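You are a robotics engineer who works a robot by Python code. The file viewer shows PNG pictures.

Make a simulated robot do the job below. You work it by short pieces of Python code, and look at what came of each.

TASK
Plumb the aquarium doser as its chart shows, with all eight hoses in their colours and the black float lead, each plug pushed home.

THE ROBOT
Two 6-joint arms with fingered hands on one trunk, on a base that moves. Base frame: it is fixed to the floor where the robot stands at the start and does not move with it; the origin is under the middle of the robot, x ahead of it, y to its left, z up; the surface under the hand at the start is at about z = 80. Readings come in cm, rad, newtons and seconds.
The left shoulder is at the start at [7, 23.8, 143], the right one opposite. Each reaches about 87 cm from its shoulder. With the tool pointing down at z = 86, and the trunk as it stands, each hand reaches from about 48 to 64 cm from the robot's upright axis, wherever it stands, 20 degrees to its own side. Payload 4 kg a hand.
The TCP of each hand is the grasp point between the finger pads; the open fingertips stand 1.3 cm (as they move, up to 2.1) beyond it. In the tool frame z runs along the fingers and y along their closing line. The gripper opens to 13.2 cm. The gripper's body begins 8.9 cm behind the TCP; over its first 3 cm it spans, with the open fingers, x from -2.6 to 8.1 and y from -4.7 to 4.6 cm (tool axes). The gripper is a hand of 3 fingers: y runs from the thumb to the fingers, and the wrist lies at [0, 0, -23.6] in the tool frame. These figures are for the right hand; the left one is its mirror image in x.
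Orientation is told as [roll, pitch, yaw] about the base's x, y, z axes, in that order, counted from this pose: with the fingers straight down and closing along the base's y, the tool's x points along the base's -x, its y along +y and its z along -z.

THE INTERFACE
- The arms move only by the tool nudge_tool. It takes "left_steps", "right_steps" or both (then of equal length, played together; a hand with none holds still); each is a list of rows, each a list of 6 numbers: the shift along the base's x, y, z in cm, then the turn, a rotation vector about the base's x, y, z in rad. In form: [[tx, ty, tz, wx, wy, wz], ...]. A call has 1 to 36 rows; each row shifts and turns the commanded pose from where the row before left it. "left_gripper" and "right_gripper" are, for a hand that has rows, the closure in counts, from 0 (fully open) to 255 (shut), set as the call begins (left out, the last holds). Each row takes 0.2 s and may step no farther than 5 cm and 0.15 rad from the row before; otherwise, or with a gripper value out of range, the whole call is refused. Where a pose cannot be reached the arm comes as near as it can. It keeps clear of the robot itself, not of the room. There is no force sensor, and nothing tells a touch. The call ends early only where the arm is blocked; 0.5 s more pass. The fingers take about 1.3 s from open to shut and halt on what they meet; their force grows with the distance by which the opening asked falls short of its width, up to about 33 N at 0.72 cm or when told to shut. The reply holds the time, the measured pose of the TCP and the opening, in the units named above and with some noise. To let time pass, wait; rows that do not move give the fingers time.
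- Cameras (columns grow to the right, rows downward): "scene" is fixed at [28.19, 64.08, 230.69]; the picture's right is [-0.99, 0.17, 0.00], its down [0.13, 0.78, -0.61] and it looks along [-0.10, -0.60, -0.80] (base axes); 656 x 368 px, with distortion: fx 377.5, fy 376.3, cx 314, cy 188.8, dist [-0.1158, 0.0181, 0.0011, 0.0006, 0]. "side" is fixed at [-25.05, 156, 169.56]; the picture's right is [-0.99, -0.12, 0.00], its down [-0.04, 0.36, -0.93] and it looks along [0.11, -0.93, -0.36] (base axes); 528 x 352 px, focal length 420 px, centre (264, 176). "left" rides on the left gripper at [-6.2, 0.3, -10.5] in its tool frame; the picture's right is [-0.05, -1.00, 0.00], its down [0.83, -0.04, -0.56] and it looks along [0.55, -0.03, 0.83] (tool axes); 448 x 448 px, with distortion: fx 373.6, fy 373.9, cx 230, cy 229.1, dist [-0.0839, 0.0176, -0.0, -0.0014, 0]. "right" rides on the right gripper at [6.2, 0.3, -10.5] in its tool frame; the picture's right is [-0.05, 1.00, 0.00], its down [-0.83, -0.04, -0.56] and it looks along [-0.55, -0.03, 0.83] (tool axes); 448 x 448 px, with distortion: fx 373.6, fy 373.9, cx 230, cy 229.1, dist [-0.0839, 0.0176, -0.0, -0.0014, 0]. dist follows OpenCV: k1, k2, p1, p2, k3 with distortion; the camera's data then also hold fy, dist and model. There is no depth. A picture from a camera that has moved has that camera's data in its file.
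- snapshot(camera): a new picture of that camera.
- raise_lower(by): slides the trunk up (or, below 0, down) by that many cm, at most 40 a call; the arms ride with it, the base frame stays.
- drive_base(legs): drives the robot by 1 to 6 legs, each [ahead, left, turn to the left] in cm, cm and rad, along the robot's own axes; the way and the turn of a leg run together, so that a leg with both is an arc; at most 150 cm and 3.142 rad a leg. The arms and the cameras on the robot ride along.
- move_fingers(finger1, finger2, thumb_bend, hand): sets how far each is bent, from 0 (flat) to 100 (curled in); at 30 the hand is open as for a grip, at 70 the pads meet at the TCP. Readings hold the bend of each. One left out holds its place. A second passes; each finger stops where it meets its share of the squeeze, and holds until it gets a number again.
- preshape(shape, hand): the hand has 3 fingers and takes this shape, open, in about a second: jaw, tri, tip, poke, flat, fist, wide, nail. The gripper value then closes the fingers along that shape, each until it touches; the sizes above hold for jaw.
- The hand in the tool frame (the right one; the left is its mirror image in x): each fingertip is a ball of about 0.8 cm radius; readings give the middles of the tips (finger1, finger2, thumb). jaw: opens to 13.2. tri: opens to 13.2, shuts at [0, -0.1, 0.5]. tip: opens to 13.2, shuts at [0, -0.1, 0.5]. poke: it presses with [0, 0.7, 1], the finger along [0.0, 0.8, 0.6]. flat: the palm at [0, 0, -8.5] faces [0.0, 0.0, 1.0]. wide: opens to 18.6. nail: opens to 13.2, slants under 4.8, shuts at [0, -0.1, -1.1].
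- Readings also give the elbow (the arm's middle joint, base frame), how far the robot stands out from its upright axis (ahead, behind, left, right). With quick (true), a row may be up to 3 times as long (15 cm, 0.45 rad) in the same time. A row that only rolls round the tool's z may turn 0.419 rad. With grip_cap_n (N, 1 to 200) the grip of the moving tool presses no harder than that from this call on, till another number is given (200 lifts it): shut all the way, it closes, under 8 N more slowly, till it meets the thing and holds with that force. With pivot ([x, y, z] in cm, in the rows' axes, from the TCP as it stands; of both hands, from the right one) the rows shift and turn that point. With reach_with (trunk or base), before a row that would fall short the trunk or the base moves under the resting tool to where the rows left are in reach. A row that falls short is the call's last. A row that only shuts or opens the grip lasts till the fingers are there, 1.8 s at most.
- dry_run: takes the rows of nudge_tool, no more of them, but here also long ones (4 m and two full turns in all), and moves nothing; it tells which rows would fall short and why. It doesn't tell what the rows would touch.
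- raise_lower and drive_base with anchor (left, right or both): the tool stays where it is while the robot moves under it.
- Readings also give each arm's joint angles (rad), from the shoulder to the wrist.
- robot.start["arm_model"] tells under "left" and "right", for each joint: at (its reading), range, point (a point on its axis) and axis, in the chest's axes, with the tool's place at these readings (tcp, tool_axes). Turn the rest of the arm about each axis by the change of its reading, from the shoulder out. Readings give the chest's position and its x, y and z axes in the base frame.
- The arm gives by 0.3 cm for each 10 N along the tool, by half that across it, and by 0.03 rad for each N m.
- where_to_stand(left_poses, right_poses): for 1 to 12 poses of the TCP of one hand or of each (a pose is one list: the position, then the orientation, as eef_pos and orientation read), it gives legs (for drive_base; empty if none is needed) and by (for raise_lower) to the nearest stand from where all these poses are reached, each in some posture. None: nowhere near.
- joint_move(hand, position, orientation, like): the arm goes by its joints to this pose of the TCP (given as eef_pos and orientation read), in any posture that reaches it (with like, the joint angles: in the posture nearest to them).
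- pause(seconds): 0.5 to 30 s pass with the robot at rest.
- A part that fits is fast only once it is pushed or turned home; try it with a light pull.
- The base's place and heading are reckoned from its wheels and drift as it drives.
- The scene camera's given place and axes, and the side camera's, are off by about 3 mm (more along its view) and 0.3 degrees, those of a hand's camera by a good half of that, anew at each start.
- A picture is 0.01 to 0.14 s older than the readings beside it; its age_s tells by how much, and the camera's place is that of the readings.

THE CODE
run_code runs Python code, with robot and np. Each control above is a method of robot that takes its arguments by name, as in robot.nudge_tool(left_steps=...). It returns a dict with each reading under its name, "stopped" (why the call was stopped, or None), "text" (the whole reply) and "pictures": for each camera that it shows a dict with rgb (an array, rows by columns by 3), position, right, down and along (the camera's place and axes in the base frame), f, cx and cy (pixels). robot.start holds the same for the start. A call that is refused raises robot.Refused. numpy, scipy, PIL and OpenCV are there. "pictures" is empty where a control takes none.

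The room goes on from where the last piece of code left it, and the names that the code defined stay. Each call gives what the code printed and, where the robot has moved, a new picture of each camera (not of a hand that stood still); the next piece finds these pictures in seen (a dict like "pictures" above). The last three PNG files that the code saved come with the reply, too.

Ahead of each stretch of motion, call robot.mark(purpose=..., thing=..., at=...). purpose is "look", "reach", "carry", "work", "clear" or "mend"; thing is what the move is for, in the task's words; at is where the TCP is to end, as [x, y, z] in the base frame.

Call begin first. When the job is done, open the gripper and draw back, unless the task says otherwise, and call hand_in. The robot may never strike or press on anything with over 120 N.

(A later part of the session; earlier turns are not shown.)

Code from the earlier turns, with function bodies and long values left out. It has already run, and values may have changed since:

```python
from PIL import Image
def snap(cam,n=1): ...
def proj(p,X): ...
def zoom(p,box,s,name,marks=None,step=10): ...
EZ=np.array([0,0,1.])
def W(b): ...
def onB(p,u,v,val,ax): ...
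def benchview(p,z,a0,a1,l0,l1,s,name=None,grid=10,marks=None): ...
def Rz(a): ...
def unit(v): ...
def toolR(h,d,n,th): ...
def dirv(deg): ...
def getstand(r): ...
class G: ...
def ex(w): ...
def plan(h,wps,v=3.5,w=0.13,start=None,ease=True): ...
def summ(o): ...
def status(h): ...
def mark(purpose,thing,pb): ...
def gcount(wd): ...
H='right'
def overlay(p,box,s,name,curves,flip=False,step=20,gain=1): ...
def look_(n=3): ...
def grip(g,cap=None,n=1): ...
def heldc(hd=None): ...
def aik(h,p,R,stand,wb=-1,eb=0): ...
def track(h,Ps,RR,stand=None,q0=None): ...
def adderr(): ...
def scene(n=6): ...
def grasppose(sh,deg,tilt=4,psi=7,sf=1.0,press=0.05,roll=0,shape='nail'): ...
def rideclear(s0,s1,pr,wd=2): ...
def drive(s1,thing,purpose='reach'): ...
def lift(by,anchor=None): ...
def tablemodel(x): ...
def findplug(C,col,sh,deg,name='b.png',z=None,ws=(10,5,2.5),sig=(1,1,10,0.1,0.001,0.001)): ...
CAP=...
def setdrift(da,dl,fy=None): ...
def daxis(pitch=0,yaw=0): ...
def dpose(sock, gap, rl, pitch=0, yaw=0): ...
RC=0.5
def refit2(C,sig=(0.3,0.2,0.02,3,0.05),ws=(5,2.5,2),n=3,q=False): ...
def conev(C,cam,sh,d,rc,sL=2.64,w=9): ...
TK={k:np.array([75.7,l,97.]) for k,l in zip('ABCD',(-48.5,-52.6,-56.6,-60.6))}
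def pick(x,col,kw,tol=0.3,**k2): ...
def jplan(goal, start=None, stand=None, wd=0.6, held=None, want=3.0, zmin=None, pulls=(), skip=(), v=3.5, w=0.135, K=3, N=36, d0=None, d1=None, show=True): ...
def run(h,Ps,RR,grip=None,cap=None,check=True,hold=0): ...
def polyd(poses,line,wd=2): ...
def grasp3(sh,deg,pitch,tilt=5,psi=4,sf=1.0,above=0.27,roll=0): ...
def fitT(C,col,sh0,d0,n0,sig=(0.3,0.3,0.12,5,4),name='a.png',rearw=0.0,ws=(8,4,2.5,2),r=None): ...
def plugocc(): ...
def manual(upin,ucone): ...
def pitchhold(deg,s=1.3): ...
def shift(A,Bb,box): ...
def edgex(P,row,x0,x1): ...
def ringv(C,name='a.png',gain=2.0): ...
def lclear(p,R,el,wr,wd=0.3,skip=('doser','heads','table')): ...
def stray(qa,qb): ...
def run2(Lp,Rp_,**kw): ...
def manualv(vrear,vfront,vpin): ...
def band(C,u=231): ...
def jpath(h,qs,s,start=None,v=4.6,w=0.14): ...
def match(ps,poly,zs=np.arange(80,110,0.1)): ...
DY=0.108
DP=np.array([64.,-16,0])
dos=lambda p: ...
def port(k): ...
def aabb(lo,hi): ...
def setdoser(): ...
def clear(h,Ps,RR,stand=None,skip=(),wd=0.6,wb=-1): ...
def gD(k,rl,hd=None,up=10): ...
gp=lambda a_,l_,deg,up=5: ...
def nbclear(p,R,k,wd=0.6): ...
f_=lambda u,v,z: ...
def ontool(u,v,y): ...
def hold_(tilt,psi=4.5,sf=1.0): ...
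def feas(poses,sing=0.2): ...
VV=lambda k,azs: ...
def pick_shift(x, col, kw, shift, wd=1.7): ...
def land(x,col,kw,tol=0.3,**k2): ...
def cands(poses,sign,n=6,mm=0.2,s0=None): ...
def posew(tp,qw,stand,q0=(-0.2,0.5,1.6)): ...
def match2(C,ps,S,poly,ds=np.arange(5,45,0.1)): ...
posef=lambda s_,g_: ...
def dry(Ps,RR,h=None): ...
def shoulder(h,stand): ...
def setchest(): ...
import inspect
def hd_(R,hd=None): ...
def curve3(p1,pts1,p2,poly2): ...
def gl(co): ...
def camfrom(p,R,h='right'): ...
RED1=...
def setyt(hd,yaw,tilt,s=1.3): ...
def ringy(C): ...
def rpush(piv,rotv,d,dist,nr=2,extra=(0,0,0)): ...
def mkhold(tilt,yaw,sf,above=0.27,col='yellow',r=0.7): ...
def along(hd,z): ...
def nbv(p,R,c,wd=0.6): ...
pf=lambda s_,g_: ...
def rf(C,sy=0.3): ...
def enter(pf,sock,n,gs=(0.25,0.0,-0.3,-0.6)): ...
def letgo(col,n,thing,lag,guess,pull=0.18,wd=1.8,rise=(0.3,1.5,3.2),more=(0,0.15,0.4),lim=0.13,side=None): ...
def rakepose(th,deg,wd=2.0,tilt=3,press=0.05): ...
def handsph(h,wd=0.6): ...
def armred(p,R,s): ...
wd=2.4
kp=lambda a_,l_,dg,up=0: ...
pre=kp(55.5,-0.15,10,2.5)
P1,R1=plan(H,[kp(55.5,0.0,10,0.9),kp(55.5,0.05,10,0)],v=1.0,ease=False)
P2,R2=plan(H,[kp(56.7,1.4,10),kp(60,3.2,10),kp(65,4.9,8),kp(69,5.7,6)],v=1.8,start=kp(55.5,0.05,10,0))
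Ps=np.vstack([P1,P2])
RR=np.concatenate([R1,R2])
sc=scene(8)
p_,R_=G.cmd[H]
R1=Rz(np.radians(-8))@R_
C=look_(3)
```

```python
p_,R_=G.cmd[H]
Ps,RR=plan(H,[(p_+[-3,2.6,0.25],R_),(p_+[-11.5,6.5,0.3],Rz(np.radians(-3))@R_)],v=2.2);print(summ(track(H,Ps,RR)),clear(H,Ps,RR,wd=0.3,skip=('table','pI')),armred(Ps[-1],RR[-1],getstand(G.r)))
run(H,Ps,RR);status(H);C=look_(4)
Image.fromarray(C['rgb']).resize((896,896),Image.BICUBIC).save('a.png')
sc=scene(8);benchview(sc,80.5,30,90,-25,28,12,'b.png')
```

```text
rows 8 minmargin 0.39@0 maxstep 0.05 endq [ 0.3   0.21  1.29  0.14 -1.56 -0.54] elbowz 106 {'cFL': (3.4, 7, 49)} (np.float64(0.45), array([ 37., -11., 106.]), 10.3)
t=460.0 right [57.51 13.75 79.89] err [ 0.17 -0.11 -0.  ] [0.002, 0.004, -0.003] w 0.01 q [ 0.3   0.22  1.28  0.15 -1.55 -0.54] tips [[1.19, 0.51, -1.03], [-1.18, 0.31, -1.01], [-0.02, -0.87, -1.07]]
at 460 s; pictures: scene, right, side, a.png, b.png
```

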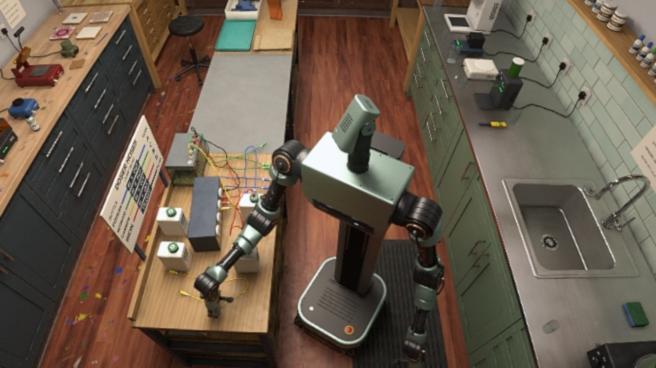

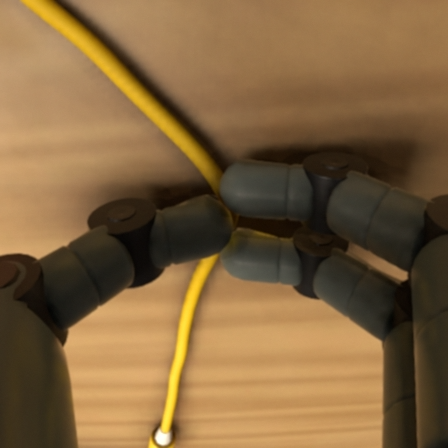

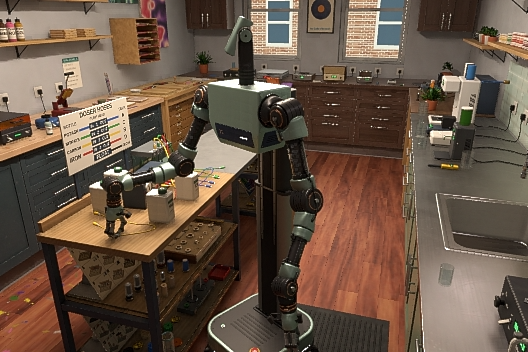

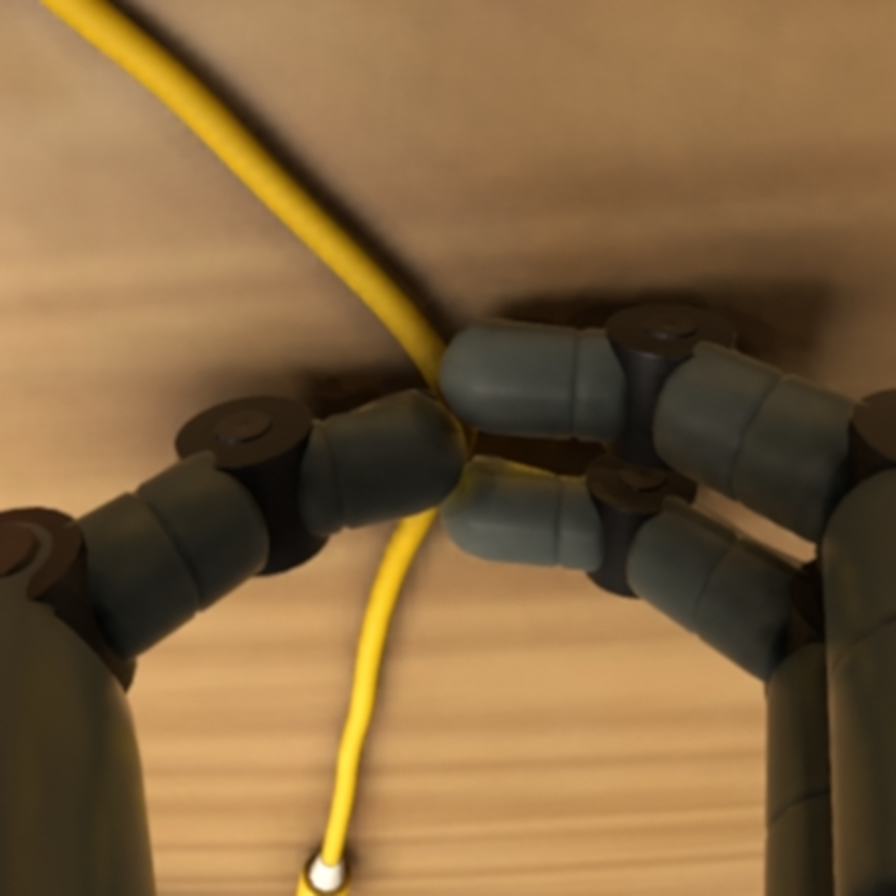

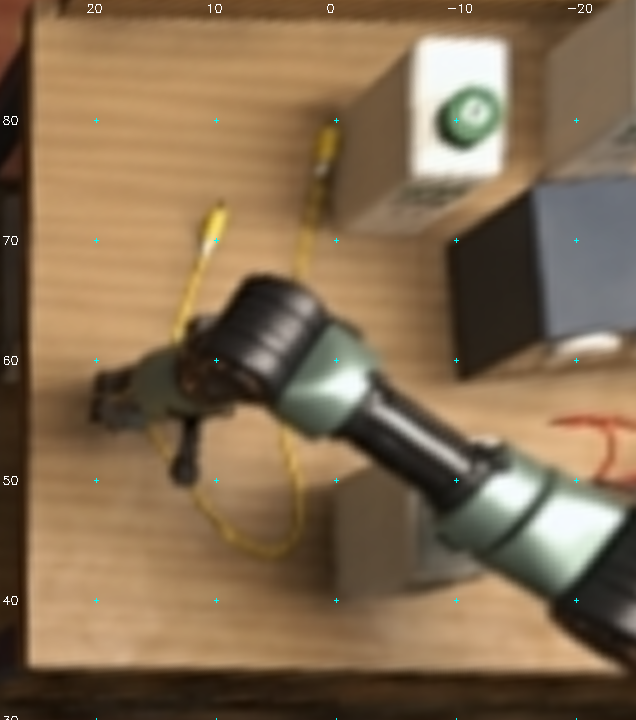

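```python
KD=dict(tilt=10,psi=4.5,sf=1.03,press=0.2)
c=onB(C,163,437,80.69,2);d0=unit(c-onB(C,176,380,80.4,2));deg=np.degrees(np.arctan2(d0[1],d0[0]));print(c,deg)
G.off=np.array([0.03,0,0.1]);G.errs=[G.off.copy()]
sh=c+dirv(deg)*3.1;p_,R_=G.cmd[H];g=grasppose(sh,deg,**KD);pre=(g[0]+EZ*2.8,g[1])
P1=np.array([p_,p_+EZ*0.7]);P2,R2=plan(H,[(p_+[2,-0.7,2.4],R_),pre],v=3.0,start=(P1[-1],R_))
Ps=np.vstack([P1,P2]);RR=np.concatenate([[R_,R_],R2]);print(summ(track(H,Ps,RR)),clear(H,Ps,RR,wd=2.2,skip=('table','pI')))
mark('reach','yellow hose plug',g[0]);run(H,Ps,RR,grip=gcount(2.2),cap=200);status(H);adderr()
C=G.C=look_(4);x=findplug(C,'yellow',sh,deg,name='a.png',ws=(20,10,5,2.5))
```

```text
[71.82  7.89 80.69] -20.338863724162362
rows 9 minmargin 0.37@8 maxstep 0.09 endq [ 0.47  0.45  0.99  0.24 -1.42 -0.52] elbowz 106 {'cFL': (3.4, 0, 49), 'BL': (3.6, 8, 18)}
t=463.2 right [72.91  7.74 82.74] err [0.08 0.28 0.14] [-0.001, -0.0, -0.006] w 2.16 q [ 0.48  0.45  0.99  0.23 -1.42 -0.52] tips [[1.23, 1.89, -1.15], [-1.2, 1.89, -1.05], [0.02, -2.09, -1.24]]
plug [ 74.36   7.66 -24.08   0.71   2.64  80.69] rms 0.38 38
at 463 s; pictures: scene, right, side, a.png
```

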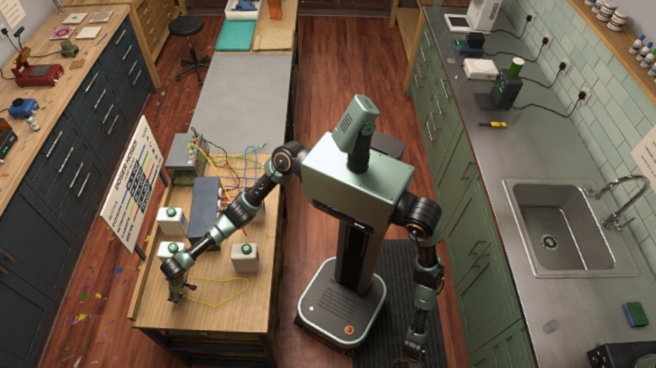

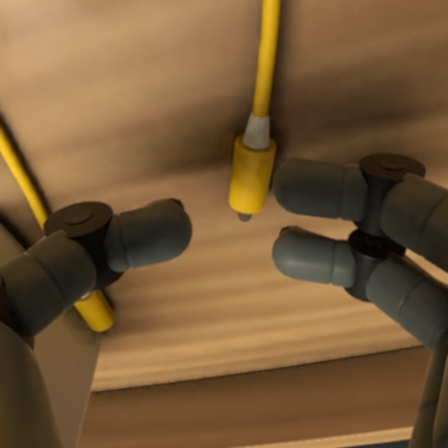

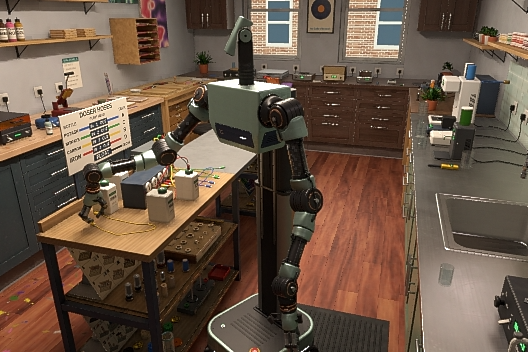

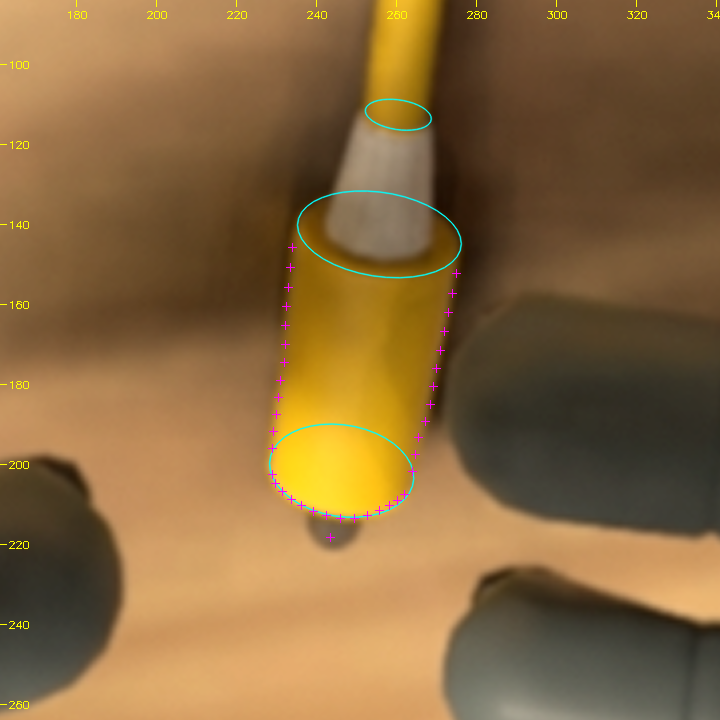

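```python
ok=pick(x,'yellow',KD);print(ok)
if ok:
    m=tablemodel(G.xd);print('cone cue on table',conev(G.Cd,G.Cd,m[0],m[1],RC))
    refit2(G.Ch);overlay(G.Ch,np.array([150,130,310,320]),4,'b.png',heldc(),step=20,gain=1.2)
```

```text
t=464.3 right [72.49  8.29 80.09] err [ 0.   -0.02  0.31] [-0.001, 0.004, 0.0] w 2.18 q [ 0.53  0.41  0.84  0.18 -1.33 -0.47] tips [[1.23, 1.89, -1.15], [-1.2, 1.89, -1.05], [0.02, -2.09, -1.24]]
plug [ 74.48   7.73 -24.32   0.71   2.64  80.69] rms 0.29 38
z 80.09 target 79.90205190254684
t=465.5 right [72.46  8.28 80.06] err [-0.03 -0.02  0.28] [-0.003, 0.005, -0.0] w 0.71 q [ 0.53  0.41  0.84  0.18 -1.33 -0.47] tips [[1.15, 0.91, -1.07], [-1.18, 1.14, -1.13], [-0.04, -1.42, -1.16]]
t=466.8 right [72.69  8.28 82.97] err [ 0.21 -0.02  0.19] [-0.001, 0.002, 0.0] w 0.22 q [ 0.5   0.43  0.97  0.21 -1.44 -0.45] tips [[1.18, 0.8, -1.13], [-1.15, 1.1, -0.95], [0.02, -1.29, -1.16]]
pick z 79.98102595127342
hold [ 0.05 -0.21 -0.    1.48 -0.04] rms 0.32 n 21 sh [-2.19 -0.23 -0.33] d [-0.98 -0.06  0.17]
tips s [3.51 1.2  2.25] above [0.2  0.43 0.43] yaw 3.3 tilt 10.0
True
cone cue on table -0.7417717502403383
refit2 [ 0.05 -0.   -0.   -0.47] dpitch -1.2 res -0.01 sh [-2.23 -0.24 -0.29]
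tips s [3.56 1.27 2.3 ] above [0.16 0.44 0.42] yaw 3.7 tilt 11.3
at 467 s; pictures: scene, right, side, a.png, b.png
```

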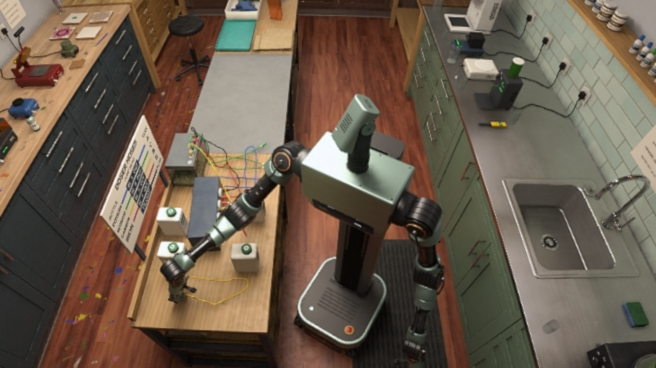

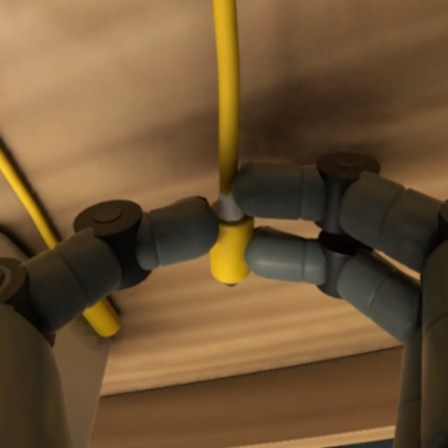

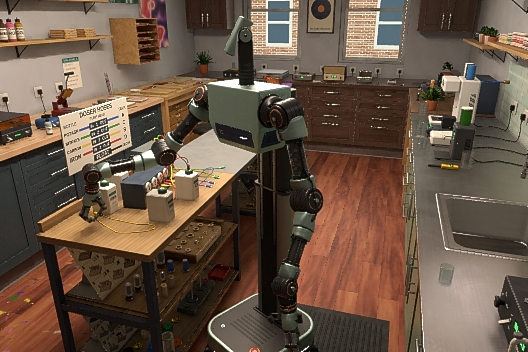

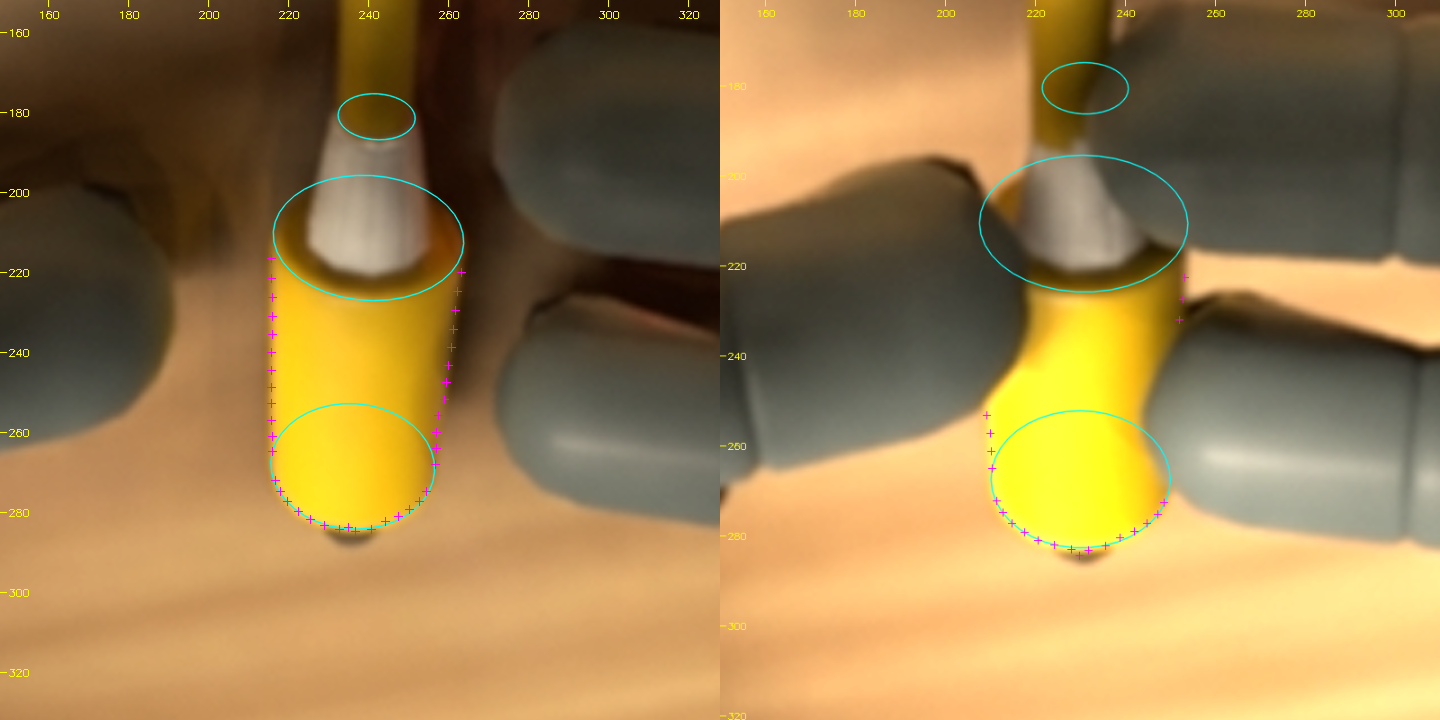

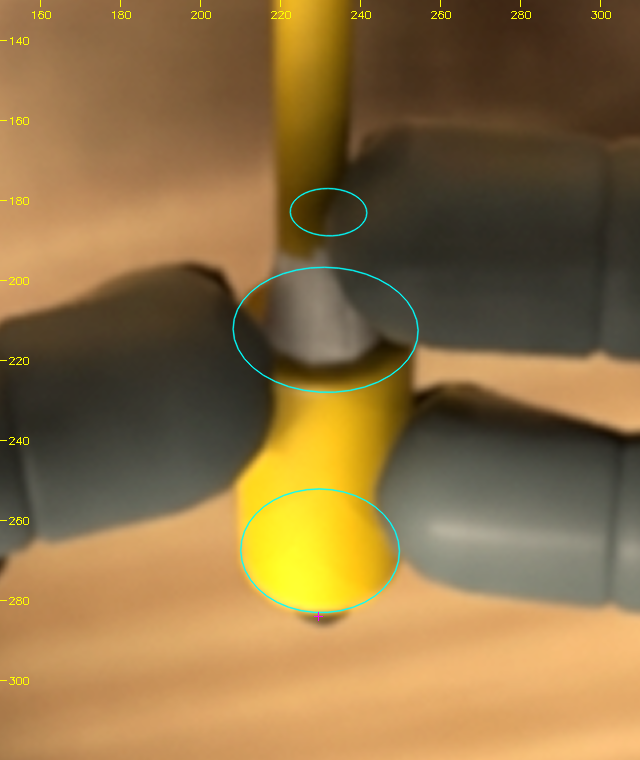

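```python
G.hold=setyt(G.hold,3.7,10.3);manual(230.5,228.8);s_=getstand(G.r)
setdrift(0.2,-1.8,0.068)
for rl in (26,30):
  o=[dpose(port('in3'),g_,rl) for g_ in(1.5,0.3,-1)]
  for Hh in (141,144,147,150):
    s=s_.copy();s[2]=Hh;print(rl,Hh,{k:v[0] for k,v in clear(H,[x[0] for x in o],[x[1] for x in o],s,skip=('table',)).items() if k!='cFR'},nbclear(*o[2],'out3'),armred(*o[2],s),np.round(aik(H,*o[2],s,-1)[0],2),polyd(o,RED1+G.dr,0.6))
```

```text
manual [0.01 0.03]
tips s [3.54 1.23 2.32] above [0.19 0.43 0.43] yaw 2.2 tilt 10.3
26 141 {'pI': -0.6, 'FR': 0.5, 'heads': 0.19, 'doser': 0.44} 0.66 (np.float64(0.35), array([ 43., -41., 127.]), 3.3) [-0.8   1.02  1.79  0.49 -1.27 -0.3 ] [-2.1 -1.   0.2]
26 144 {'pI': -0.6, 'FR': 0.5, 'heads': 0.19, 'doser': 0.44} 0.66 (np.float64(0.46), array([ 40., -40., 126.]), 2.9) [-0.7   0.87  1.68  0.39 -1.27 -0.42] [-2.1 -1.   0.2]
26 147 {'pI': -0.6, 'FR': 0.5, 'heads': 0.19, 'doser': 0.44} 0.66 (np.float64(0.54), array([ 38., -39., 125.]), 2.9) [-0.61  0.75  1.57  0.3  -1.24 -0.51] [-2.1 -1.   0.2]
26 150 {'pI': -0.6, 'FR': 0.5, 'heads': 0.19, 'doser': 0.44} 0.66 (np.float64(0.62), array([ 36., -37., 126.]), 3.0) [-0.53  0.66  1.44  0.23 -1.19 -0.58] [-2.1 -1.   0.2]
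30 141 {'pI': 0.0, 'FR': 1.0, 'heads': 0.23, 'doser': 0.45} 0.82 (np.float64(0.43), array([ 41., -40., 124.]), 2.5) [-0.72  0.94  1.77  0.42 -1.39 -0.37] [-2.2 -1.2 -0.1]
30 144 {'pI': 0.0, 'FR': 1.0, 'heads': 0.23, 'doser': 0.45} 0.82 (np.float64(0.52), array([ 39., -39., 124.]), 2.3) [-0.63  0.8   1.66  0.31 -1.37 -0.47] [-2.2 -1.2 -0.1]
30 147 {'pI': 0.0, 'FR': 1.0, 'heads': 0.23, 'doser': 0.45} 0.82 (np.float64(0.6), array([ 37., -38., 124.]), 2.4) [-0.56  0.7   1.54  0.23 -1.33 -0.55] [-2.2 -1.2 -0.1]
30 150 {'pI': 0.0, 'FR': 1.0, 'heads': 0.23, 'doser': 0.45} 0.82 (np.float64(0.67), array([ 36., -36., 125.]), 2.6) [-0.48  0.62  1.41  0.15 -1.26 -0.6 ] [-2.2 -1.2 -0.1]
at 467 s; pictures: none, as the robot has not moved
```

```python
src=inspect.getsource(jplan).replace("d1=None,show=True)","d1=None,show=True,extra=None)").replace("        return np.concatenate(o)","        if extra is not None: o.append(extra(t,P,R))\n        return np.concatenate(o)")
exec(src,globals())
def dens(line,n=5):
    line=np.array(line,float);return np.vstack([line[i]+(line[i+1]-line[i])*u for i in range(len(line)-1) for u in np.linspace(0,1,n,endpoint=False)]+[line[-1]])
def avoid(line,m=1.0,w=3,sel=None,wd=0.6):
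    L=handsph(H,wd);L=L[L[:,0]>3.5] if sel is None else L[sel(L)];Q=dens(line)
    def f(t,P,R):
        Cc=P[:,None]+np.einsum('nij,kj->nki',R,L[:,:3]);d=(np.linalg.norm(Cc[:,:,None]-Q[None,None],axis=3).min(2)-L[:,3]).min(1);f.d=d;return np.clip(m-d,0,None)*w
    return f
def headings(R,hd=None): d=R@(hd or G.hold)['d'];return np.degrees(np.arctan2(d[...,1],d[...,0]))
s2=s_.copy();s2[2]=144;st=(G.cmd[H][0]+EZ*8.5,G.cmd[H][1])
g0=dpose(port('in3'),1.8,27);g0=(g0[0]+[0,0,1.2],g0[1])
av=avoid(RED1+G.dr,1.2)
ex_=lambda t,P,R:np.r_[av(t,P,R),(headings(R)[[12,17]]-[-50,-50])*0.06]
Ps,RR=jplan(g0,start=st,stand=s2,skip=('pI',),want=2.0,held=G.hold,d0=[0,0,1],d1=[0.1,0,-1],K=5,v=3.5,extra=ex_,pulls=[(0.35,np.array([67,-4,100.]),0.3)])
av(0,Ps,RR);print(np.round(av.d,1),np.round(headings(RR)),polyd(list(zip(Ps,RR)),RED1+G.dr,0.6),np.round(Ps,0).tolist())
```

```text
rows 17 minmargin 0.10@6 maxstep 0.17 endq [-0.77  0.87  1.79  0.36 -1.33 -0.35] elbowz 119 {'FR': (0.7, 16, 33), 'cFR': (2.3, 16, 33), 'FL': (2.5, 11, 8), 'heads': (2.5, 12, 9), 'doser': (2.89, 10, 5)} rot 81 of 37 
   [[72, 8, 93], [71, 3, 97], [67, -2, 99], [62, -7, 99], [57, -12, 97], [52, -16, 95], [52, -22, 90], [53, -27, 86], [55, -29, 86]]
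[30.  30.2 29.  27.4 25.5 23.2 20.8 18.3 15.8 13.3 10.6  7.3  3.9  1.1  2.6  5.2  5.7] [-25. -31. -35. -39. -40. -41. -40. -37. -32. -26. -19. -14. -10.  -7.  -3.   2.   4.] [25.3 24.2 22.2 20.  17.7 14.9 12.1  9.3  6.4  3.5  0.8 -0.5 -0.6 -0.2 -0.7 -1.3 -1.6] [[72.0, 8.0, 93.0], [72.0, 6.0, 96.0], [71.0, 3.0, 97.0], [69.0, 0.0, 98.0], [67.0, -2.0, 99.0], [65.0, -5.0, 99.0], [62.0, -7.0, 99.0], [60.0, -10.0, 98.0], [57.0, -12.0, 97.0], [54.0, -14.0, 97.0], [52.0, -16.0, 95.0], [52.0, -19.0, 93.0], [52.0, -22.0, 90.0], [52.0, -24.0, 88.0], [53.0, -27.0, 86.0], [54.0, -29.0, 86.0], [55.0, -29.0, 86.0]]
at 467 s; pictures: none, as the robot has not moved
```

```python
av=avoid(RED1+G.dr,1.0);av2=avoid(RED1+G.dr,1.0,w=0.5,sel=lambda L:L[:,0]<=3.5)
ex_=lambda t,P,R:np.r_[av(t,P,R),av2(t,P,R),(headings(R)[[10,15]]-[-45,-40])*0.05]
Ps,RR=jplan(g0,start=st,stand=s2,skip=('pI',),want=1.6,held=G.hold,d0=[0,0,1],d1=[0.1,0.2,-1],K=6,v=3.5,extra=ex_,pulls=[(0.3,np.array([68,-5,99.]),0.3),(0.6,np.array([62,-26,98.5]),1.0),(0.8,np.array([56,-30,93.]),1.0)])
av(0,Ps,RR);print(np.round(av.d,1),np.round(headings(RR)),polyd(list(zip(Ps,RR)),RED1+G.dr,0.6),np.round(Ps,0).tolist())
print(np.round([p+R@[7,0.3,-11.6] for p,R in zip(Ps,RR)][-9:],1))
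```

```text
rows 20 minmargin 0.13@6 maxstep 0.18 endq [-0.77  0.87  1.79  0.36 -1.33 -0.35] elbowz 118 {'FR': (0.7, 19, 33), 'cFR': (2.3, 19, 33), 'cBL': (2.9, 4, 1), 'heads': (2.03, 14, 5), 'doser': (2.03, 12, 4)} rot 98 of 37 
   [[72, 8, 93], [71, 3, 97], [69, -3, 98], [67, -10, 99], [66, -16, 99], [64, -23, 99], [59, -27, 98], [55, -29, 95], [53, -30, 91], [54, -29, 86]]
[29.8 29.3 27.6 25.5 23.2 20.8 18.4 16.  13.8 11.5  8.8  5.   1.2  1.2  0.9  0.9  1.2  3.1  5.   5.7] [-24. -29. -31. -33. -34. -34. -33. -31. -28. -26. -22. -15.  -8.  -5.  -5.  -8. -10.  -6.   1.   4.] [25.2 23.9 21.8 19.7 17.8 16.2 14.9 13.5 12.6 11.5  8.8  5.   1.2  1.2  0.2  0.   0.2 -0.5 -1.3 -1.6] [[72.0, 8.0, 93.0], [72.0, 6.0, 95.0], [71.0, 3.0, 97.0], [70.0, -0.0, 97.0], [69.0, -3.0, 98.0], [68.0, -7.0, 99.0], [67.0, -10.0, 99.0], [67.0, -13.0, 99.0], [66.0, -16.0, 99.0], [65.0, -20.0, 99.0], [64.0, -23.0, 99.0], [62.0, -25.0, 99.0], [59.0, -27.0, 98.0], [57.0, -28.0, 97.0], [55.0, -29.0, 95.0], [54.0, -30.0, 93.0], [53.0, -30.0, 91.0], [54.0, -30.0, 88.0], [54.0, -29.0, 86.0], [55.0, -29.0, 86.0]]
[[ 52.4 -17.3 103.1]
 [ 48.5 -19.7 101.8]
 [ 45.3 -21.5 101. ]
 [ 44.5 -22.4 100.3]
 [ 44.6 -22.7  99.8]
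 [ 45.1 -22.9  99.2]
 [ 45.5 -23.7  97.3]
 [ 45.4 -24.8  95.4]
 [ 45.3 -25.3  94.7]]
at 467 s; pictures: none, as the robot has not moved
```

```python
BR=np.array([(x,0.3,z,0.55) for x in(3.0,3.8,4.6,5.4,6.2) for z in(-11.4,-12.6)]+[(7,0.3,-11.8,1.1)])
def brd(Ps,RR,line):
    Q=dens(line,10);Cc=np.array(Ps)[:,None]+np.einsum('nij,kj->nki',np.array(RR),BR[:,:3]);return np.round((np.linalg.norm(Cc[:,:,None]-Q[None,None],axis=3).min(2)-BR[:,3]).min(1),1)
def tpose(p,head,tilt,roll): return np.array(p,float),ex(dirv(head)*np.radians(-roll))@toolR(H,dirv(head),EZ,np.radians(tilt))
print(np.round(tpose([0,0,0],6,10,27)[1],2),np.round(g0[1],2))
wA=tpose([56.3,-30,95.5],4,1,4);wB=tpose([55.2,-30.3,90.5],5,0,6);wC=tpose([55.1,-30,88],5,3,13)
for w_ in (wA,wB,wC): print(aik(H,*w_,s2,-1)[:2],np.round(w_[0]+w_[1]@[7,0.3,-11.8],1))
P1,R1=jplan(wA,start=st,stand=s2,skip=('pI',),want=2.0,held=G.hold,d0=[0,0,1],d1=[-0.5,-0.1,-1],K=5,v=3.6,extra=lambda t,P,R:np.r_[av(t,P,R),(headings(R)[[14,22]]-[-45,-40])*0.05],pulls=[(0.4,np.array([68,-6,99.]),0.3),(0.8,np.array([61,-26,99.]),0.5)])
P2,R2=plan(H,[wB,wC,g0],v=2.5,w=0.1,start=wA,ease=False)
Ps=np.vstack([P1,P2]);RR=np.concatenate([R1,R2]);o=track(H,Ps,RR,s2,aik(H,*st,s2,-1)[0]);print(summ(o),clear(H,Ps,RR,s2,skip=('pI',)))
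print(brd(Ps,RR,RED1+G.dr),polyd(list(zip(Ps,RR)),RED1+G.dr,0.6),np.round(headings(RR)),np.round(Ps).tolist())
```

```text
[[-0.97 -0.09  0.22]
 [-0.18  0.89 -0.43]
 [-0.15 -0.45 -0.88]] [[-0.97 -0.1   0.21]
 [-0.18  0.89 -0.43]
 [-0.14 -0.45 -0.88]]
(array([-1.26,  1.57,  1.96,  0.68, -0.57,  0.31]), np.float64(-1.0)) [ 49.  -29.4 107.1]
(array([-1.31,  1.57,  1.85,  0.77, -0.49,  0.18]), np.float64(-1.0)) [ 48.1 -29.4 102.2]
(array([-1.29,  1.57,  1.83,  0.78, -0.62,  0.16]), np.float64(-1.0)) [ 47.3 -27.8  99.1]
rows 18 minmargin -1.00@15 maxstep 0.21 endq [-1.26  1.57  1.96  0.68 -0.57  0.31] elbowz 119 {'FR': (-0.1, 16, 18), 'cBL': (3.0, 4, 1), 'heads': (2.92, 17, 1), 'doser': (2.51, 17, 1)} rot 85 of 25 
   [[72, 8, 93], [71, 3, 97], [69, -4, 98], [68, -10, 99], [66, -17, 99], [64, -23, 100], [57, -23, 98], [53, -23, 93], [51, -23, 89]]
rows 25 minmargin -1.00@15 maxstep 0.50 endq [-1.73  2.27  1.79  0.65 -0.6   0.98] elbowz 119 {'FR': (-0.1, 16, 18), 'cFR': (1.5, 22, 36), 'cBL': (3.0, 4, 1), 'heads': (1.27, 20, 9), 'doser': (1.92, 18, 5)}
[30.4 30.1 28.5 26.5 24.6 22.6 20.7 18.7 16.5 14.1 11.3  8.3  6.4  5.2  3.3  1.7  1.4  4.1  2.4  1.8  2.2  3.2  4.   4.4  4.4] [25.3 24.  21.9 19.8 18.1 16.7 15.7 14.9 14.3 13.9 11.4  8.3  5.7  2.3 -0.4 -0.6 -1.8  4.3  2.5  1.4  1.9  2.7  1.1 -0.4 -1.6] [-24. -28. -31. -33. -34. -35. -35. -33. -32. -29. -24. -17. -12.  -9.  -6.  -4.  -0.   1.   1.   2.   1.   1.   2.   3.   4.] [[72.0, 8.0, 93.0], [72.0, 6.0, 96.0], [71.0, 3.0, 97.0], [70.0, -0.0, 98.0], [69.0, -4.0, 98.0], [68.0, -7.0, 99.0], [68.0, -10.0, 99.0], [67.0, -14.0, 99.0], [66.0, -17.0, 99.0], [66.0, -21.0, 99.0], [64.0, -23.0, 100.0], [61.0, -23.0, 100.0], [57.0, -23.0, 98.0], [55.0, -23.0, 96.0], [53.0, -23.0, 93.0], [52.0, -23.0, 91.0], [51.0, -23.0, 89.0], [56.0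, -30.0, 96.0], [56.0, -30.0, 93.0], [55.0, -30.0, 91.0], [55.0, -30.0, 89.0], [55.0, -30.0, 88.0], [55.0, -30.0, 87.0], [55.0, -30.0, 86.0], [55.0, -29.0, 86.0]]
at 467 s; pictures: none, as the robot has not moved
```

```python
for Hh in (150,153,156,159,162):
    s=s_.copy();s[2]=Hh;print(Hh,[np.round(aik(H,*w_,s,-1)[1],2) for w_ in (wA,wB,wC,g0,dpose(port('in3'),-1,27))],np.round(aik(H,*wA,s,-1)[0],2))
```

```text
150 [np.float64(-1.0), np.float64(0.07), np.float64(0.32), np.float64(0.54), np.float64(0.63)] [-1.32  1.57  1.8   0.79 -0.42  0.17]
153 [np.float64(-1.0), np.float64(0.26), np.float64(0.43), np.float64(0.62), np.float64(0.65)] [-1.34  1.57  1.71  0.92 -0.34  0.02]
156 [np.float64(0.14), np.float64(0.4), np.float64(0.53), np.float64(0.63), np.float64(0.48)] [-1.01  1.19  1.6   1.02 -0.62 -0.49]
159 [np.float64(0.31), np.float64(0.51), np.float64(0.58), np.float64(0.45), np.float64(0.27)] [-0.84  1.    1.49  0.96 -0.73 -0.66]
162 [np.float64(0.44), np.float64(0.5), np.float64(0.4), np.float64(0.23), np.float64(-0.02)] [-0.71  0.86  1.37  0.91 -0.77 -0.79]
at 467 s; pictures: none, as the robot has not moved
```

```python
PI3=[wA,wB,wC,g0,dpose(port('in3'),-1,27)]
for s in ([0,-28,148,1.0],[-2,-28,148,1.0],[0,-32,148,1.0],[-3,-32,148,1.0],[0,-30,150,0.9],[-2,-35,148,1.1]):
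    s=np.array(s,float);print(s,[float(np.round(aik(H,*w_,s,-1)[1],2)) for w_ in PI3],np.round(aik(H,*wA,s,-1)[0],2),np.round(aik(H,*PI3[-1],s,-1)[0],2))
```

```text
[  0. -28. 148.   1.] [0.59, 0.66, 0.53, 0.43, 0.49] [-0.56  1.07  1.9   0.86 -1.25 -0.31] [-0.13  0.35  1.39 -0.09 -1.52 -0.7 ]
[ -2. -28. 148.   1.] [0.63, 0.67, 0.54, 0.44, 0.51] [-0.52  1.07  1.84  0.9  -1.25 -0.37] [-0.09  0.38  1.34 -0.06 -1.5  -0.72]
[  0. -32. 148.   1.] [0.55, 0.54, 0.46, 0.4, 0.47] [-0.37  0.85  1.86  0.73 -1.45 -0.41] [-0.03  0.28  1.31 -0.16 -1.54 -0.72]
[ -3. -32. 148.   1.] [0.56, 0.56, 0.48, 0.43, 0.5] [-0.31  0.87  1.77  0.77 -1.44 -0.47] [ 0.04  0.32  1.22 -0.13 -1.51 -0.74]
[  0.  -30.  150.    0.9] [0.46, 0.51, 0.49, 0.49, 0.54] [-0.23  0.64  1.78  0.55 -1.55 -0.62] [ 0.06  0.19  1.18 -0.28 -1.45 -0.78]
[ -2.  -35.  148.    1.1] [0.69, 0.62, 0.51, 0.4, 0.47] [-0.45  1.    1.82  0.87 -1.32 -0.31] [-0.02  0.37  1.27 -0.05 -1.53 -0.65]
at 467 s; pictures: none, as the robot has not moved
```

```python
mark('carry','yellow hose to IN 3',dpose(port('in3'),-1,27)[0])
lift(12.5);s0=getstand(G.r);s1=np.array([-1,-32,s0[2],1.0])
p_,R_=G.cmd[H];pr_=(np.array([65,-1.5,99.8]),Rz(np.radians(-18))@R_);print(aik(H,*pr_,s0,-1)[:2],hd_(pr_[1]))
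Ps,RR=plan(H,[(p_+[-2,-2,3],Rz(np.radians(-5))@R_),pr_],v=3.3);cl=clear(H,Ps,RR);o=track(H,Ps,RR);print(summ(o),cl,rideclear(s0,s1,pr_,wd=0.6))
```

```text
t=468.9 right [72.47  8.41 95.47] err [-0.02  0.11  0.19] [-0.001, 0.004, 0.0] w 0.26 q [ 0.49  0.43  0.98  0.21 -1.44 -0.45] tips [[1.18, 0.8, -1.13], [-1.15, 1.1, -0.95], [0.02, -1.29, -1.16]]
[ -0.49 -10.39 147.95   1.  ]
(array([ 0.04,  0.68,  1.65,  0.49, -1.68,  0.11]), np.float64(0.3235346680566691)) ('head -40 pitch -0 toolz', array([ 0.14, -0.11, -0.98]))
rows 6 minmargin 0.32@4 maxstep 0.15 endq [ 0.04  0.68  1.65  0.49 -1.68  0.11] elbowz 122 {} ({}, 'base front 27.9', 'left hand', array([-26.08,  15.15,  70.69]))
at 469 s; pictures: scene, right, left, side
```

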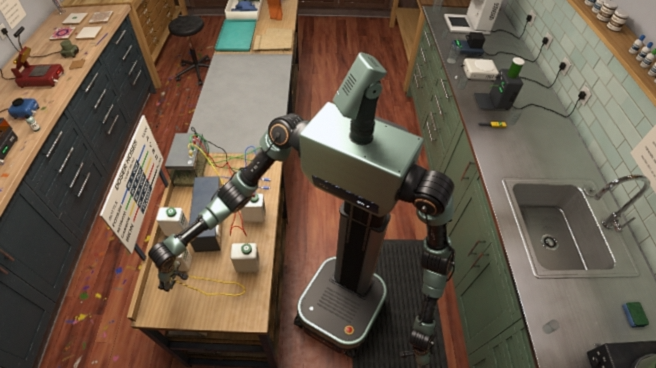

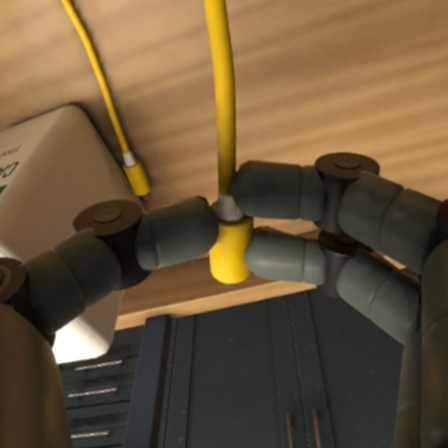

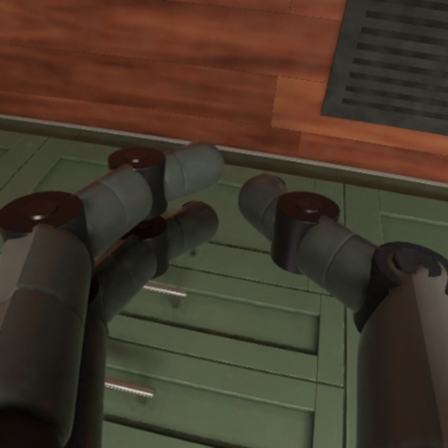

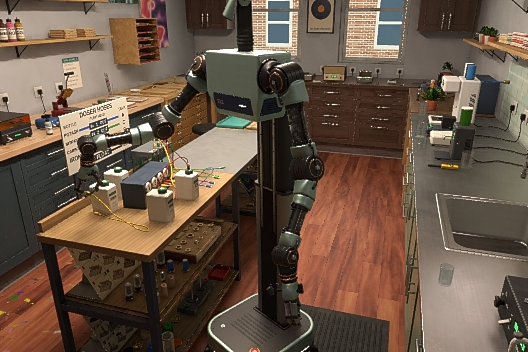

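```python
if dry(Ps,RR):
    run(H,Ps,RR);status(H);drive(s1,'yellow hose',None);print(setchest())
    C=look_(5);overlay(C,np.array([0,0,448,448]),2,'a.png',[proj(C,W(CAP[k]+G.dr)) for k in('NITRATE',)]+heldc(),step=40)
    sc=scene(8);benchview(sc,80.5,30,90,-50,25,11,'b.png')
    sd=snap('side',8);zoom(sd,(90,130,215,240),7,'c.png',step=20)
```

```text
t=470.5 right [ 65.07  -1.46 100.02] err [0.07 0.04 0.22] [0.006, -0.0, -0.005] w 0.26 q [ 0.04  0.68  1.65  0.5  -1.68  0.12] tips [[1.18, 0.8, -1.13], [-1.15, 1.1, -0.95], [0.02, -1.29, -1.16]]
stand [ -0.51 -31.73 148.05   1.  ] t 472.7 hand [ 64.58 -23.51 100.  ]
[  0.04  -2.23 148.12]
at 473 s; pictures: scene, right, left, side, a.png, b.png, c.png
```

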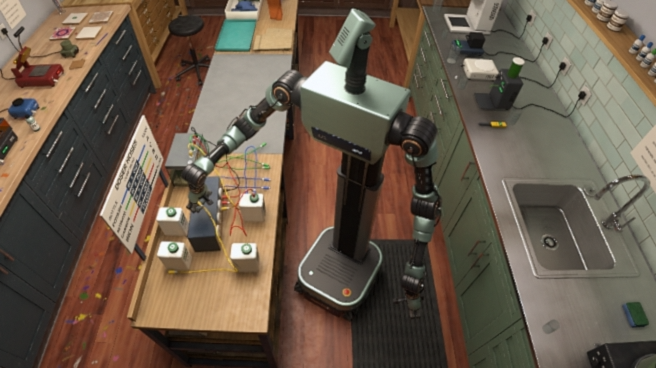

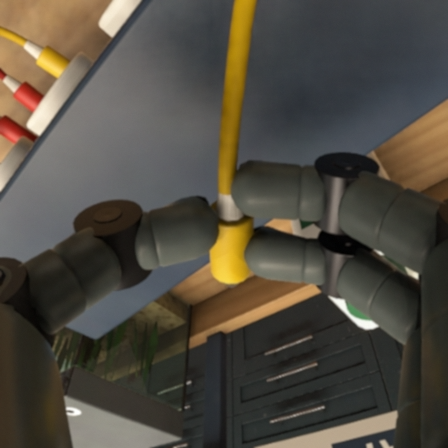

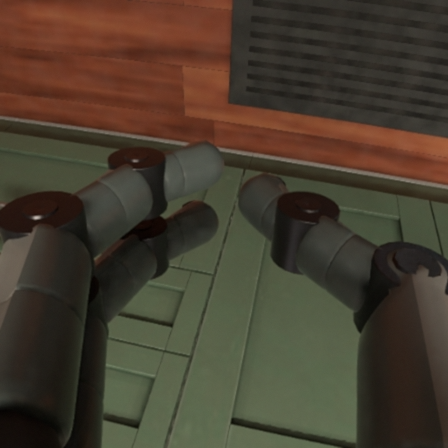

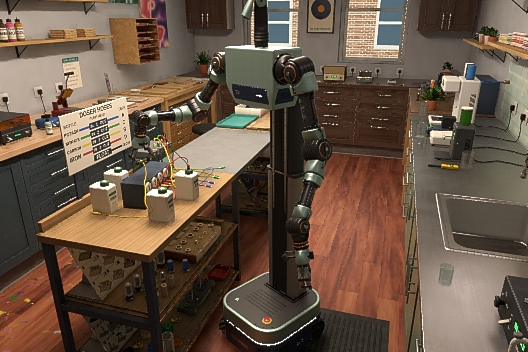

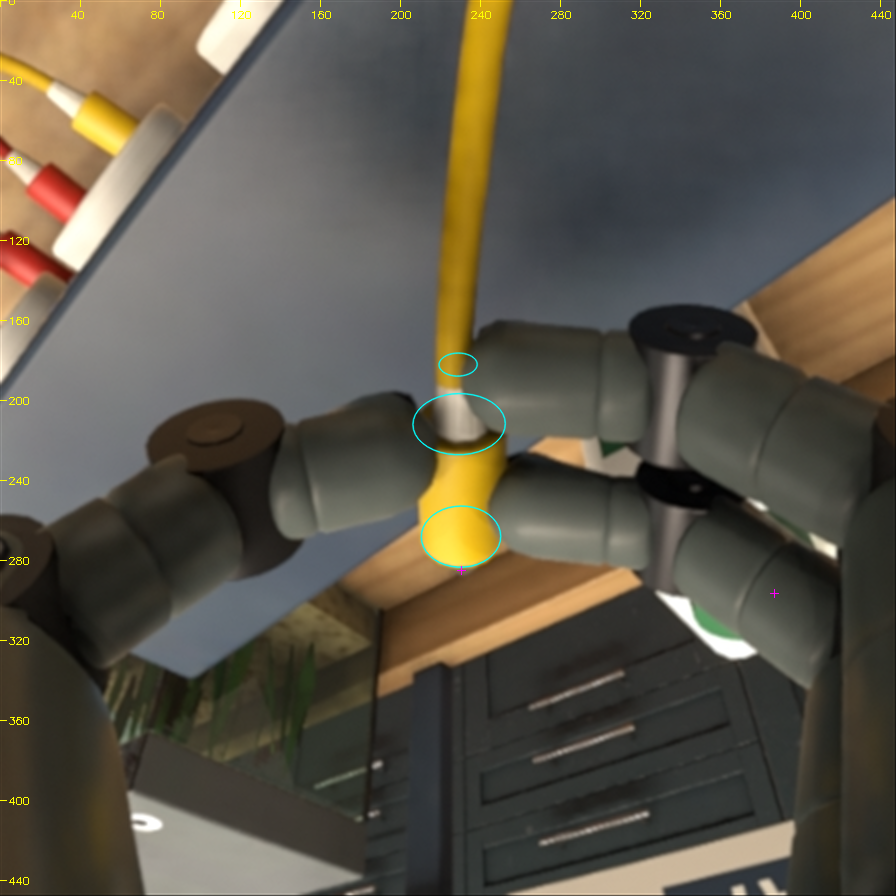

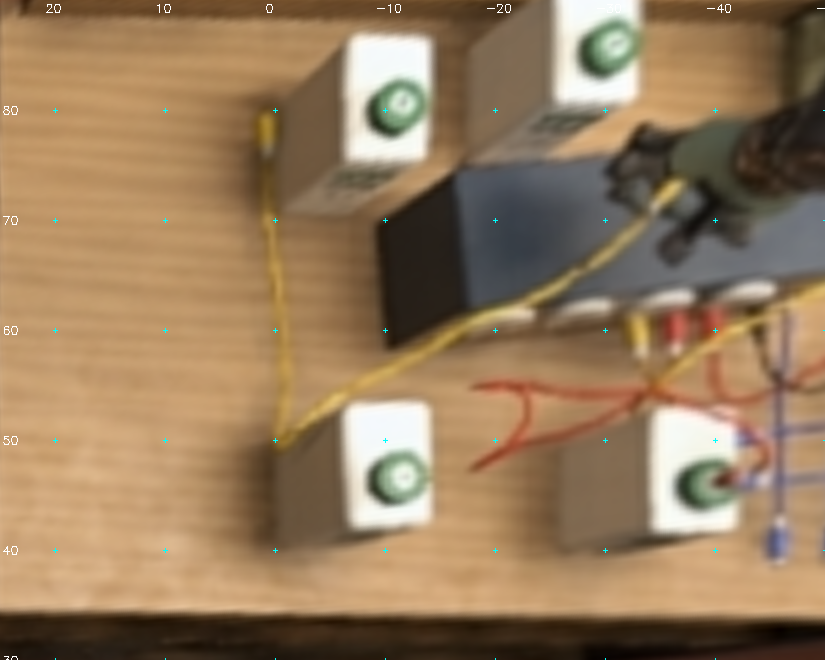

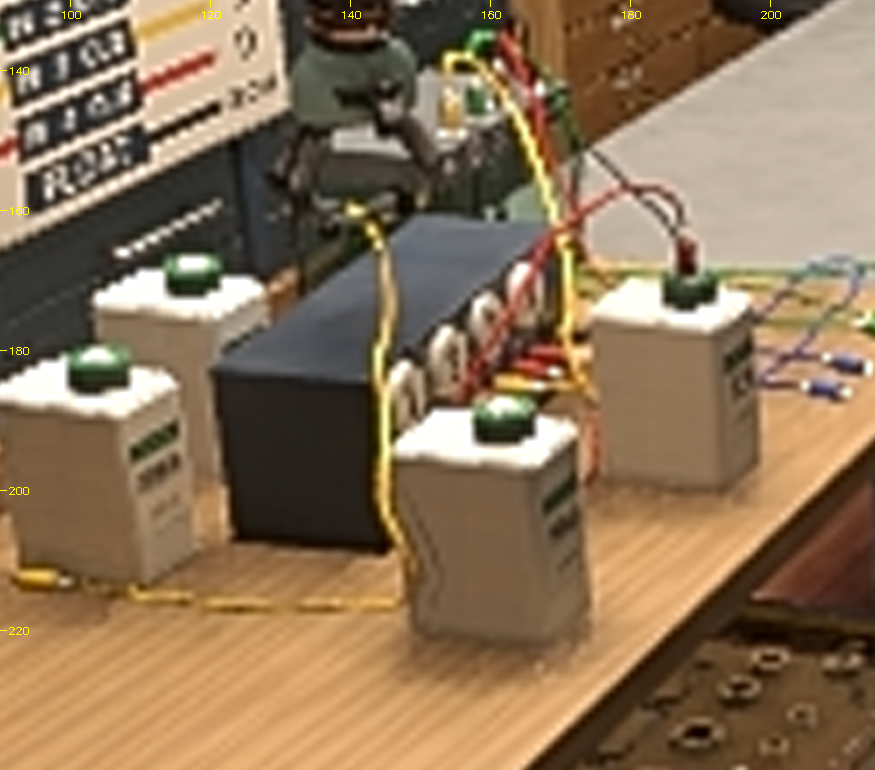

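```python
C=look_(8)
for px in [(96,339),(4,190),(75,100),(148,3),(175,287),(445,100)]:
    P_=onB(C,*px,94,2);print(px,P_,(P_-DP)@Rz(DY)+DP)
print(onB(C,72,411,97.05,2)-TK['A'], 'out3 cone base',onB(C,39,55,85.2,2),port('out3')-G.dr-daxis()*2.72)
h0=dict(G.hold);rf(C)
Image.fromarray(np.hstack([overlay(x,np.array([190,160,275,300]),6,None,heldc(h0),gain=1.3,step=10) for x in(G.Ch,C)])).save('a.png')
```

```text
(96, 339) [ 71.6  -43.82  94.  ] [ 68.56 -44.47  94.  ]
(4, 190) [ 59.59 -34.91  94.  ] [ 57.58 -34.33  94.  ]
(75, 100) [ 59.35 -27.88  94.  ] [ 58.09 -27.31  94.  ]
(148, 3) [ 58.97 -22.68  94.  ] [ 58.28 -22.1   94.  ]
(175, 287) [ 71.14 -34.11  94.  ] [ 69.14 -34.78  94.  ]
(445, 100) [ 69.92 -15.67  94.  ] [ 69.92 -16.31  94.  ]
[-0.85 -2.54  0.05] out3 cone base [ 56.55 -32.41  85.2 ] [ 56.98 -30.28  85.25]
refit2 [0.01 0.02 0.   0.01] dpitch -0.6 res -0.02 sh [-2.24 -0.21 -0.29]
tips s [3.55 1.24 2.34] above [0.17 0.44 0.42] yaw 2.2 tilt 10.9
at 473 s; pictures: a.png
```

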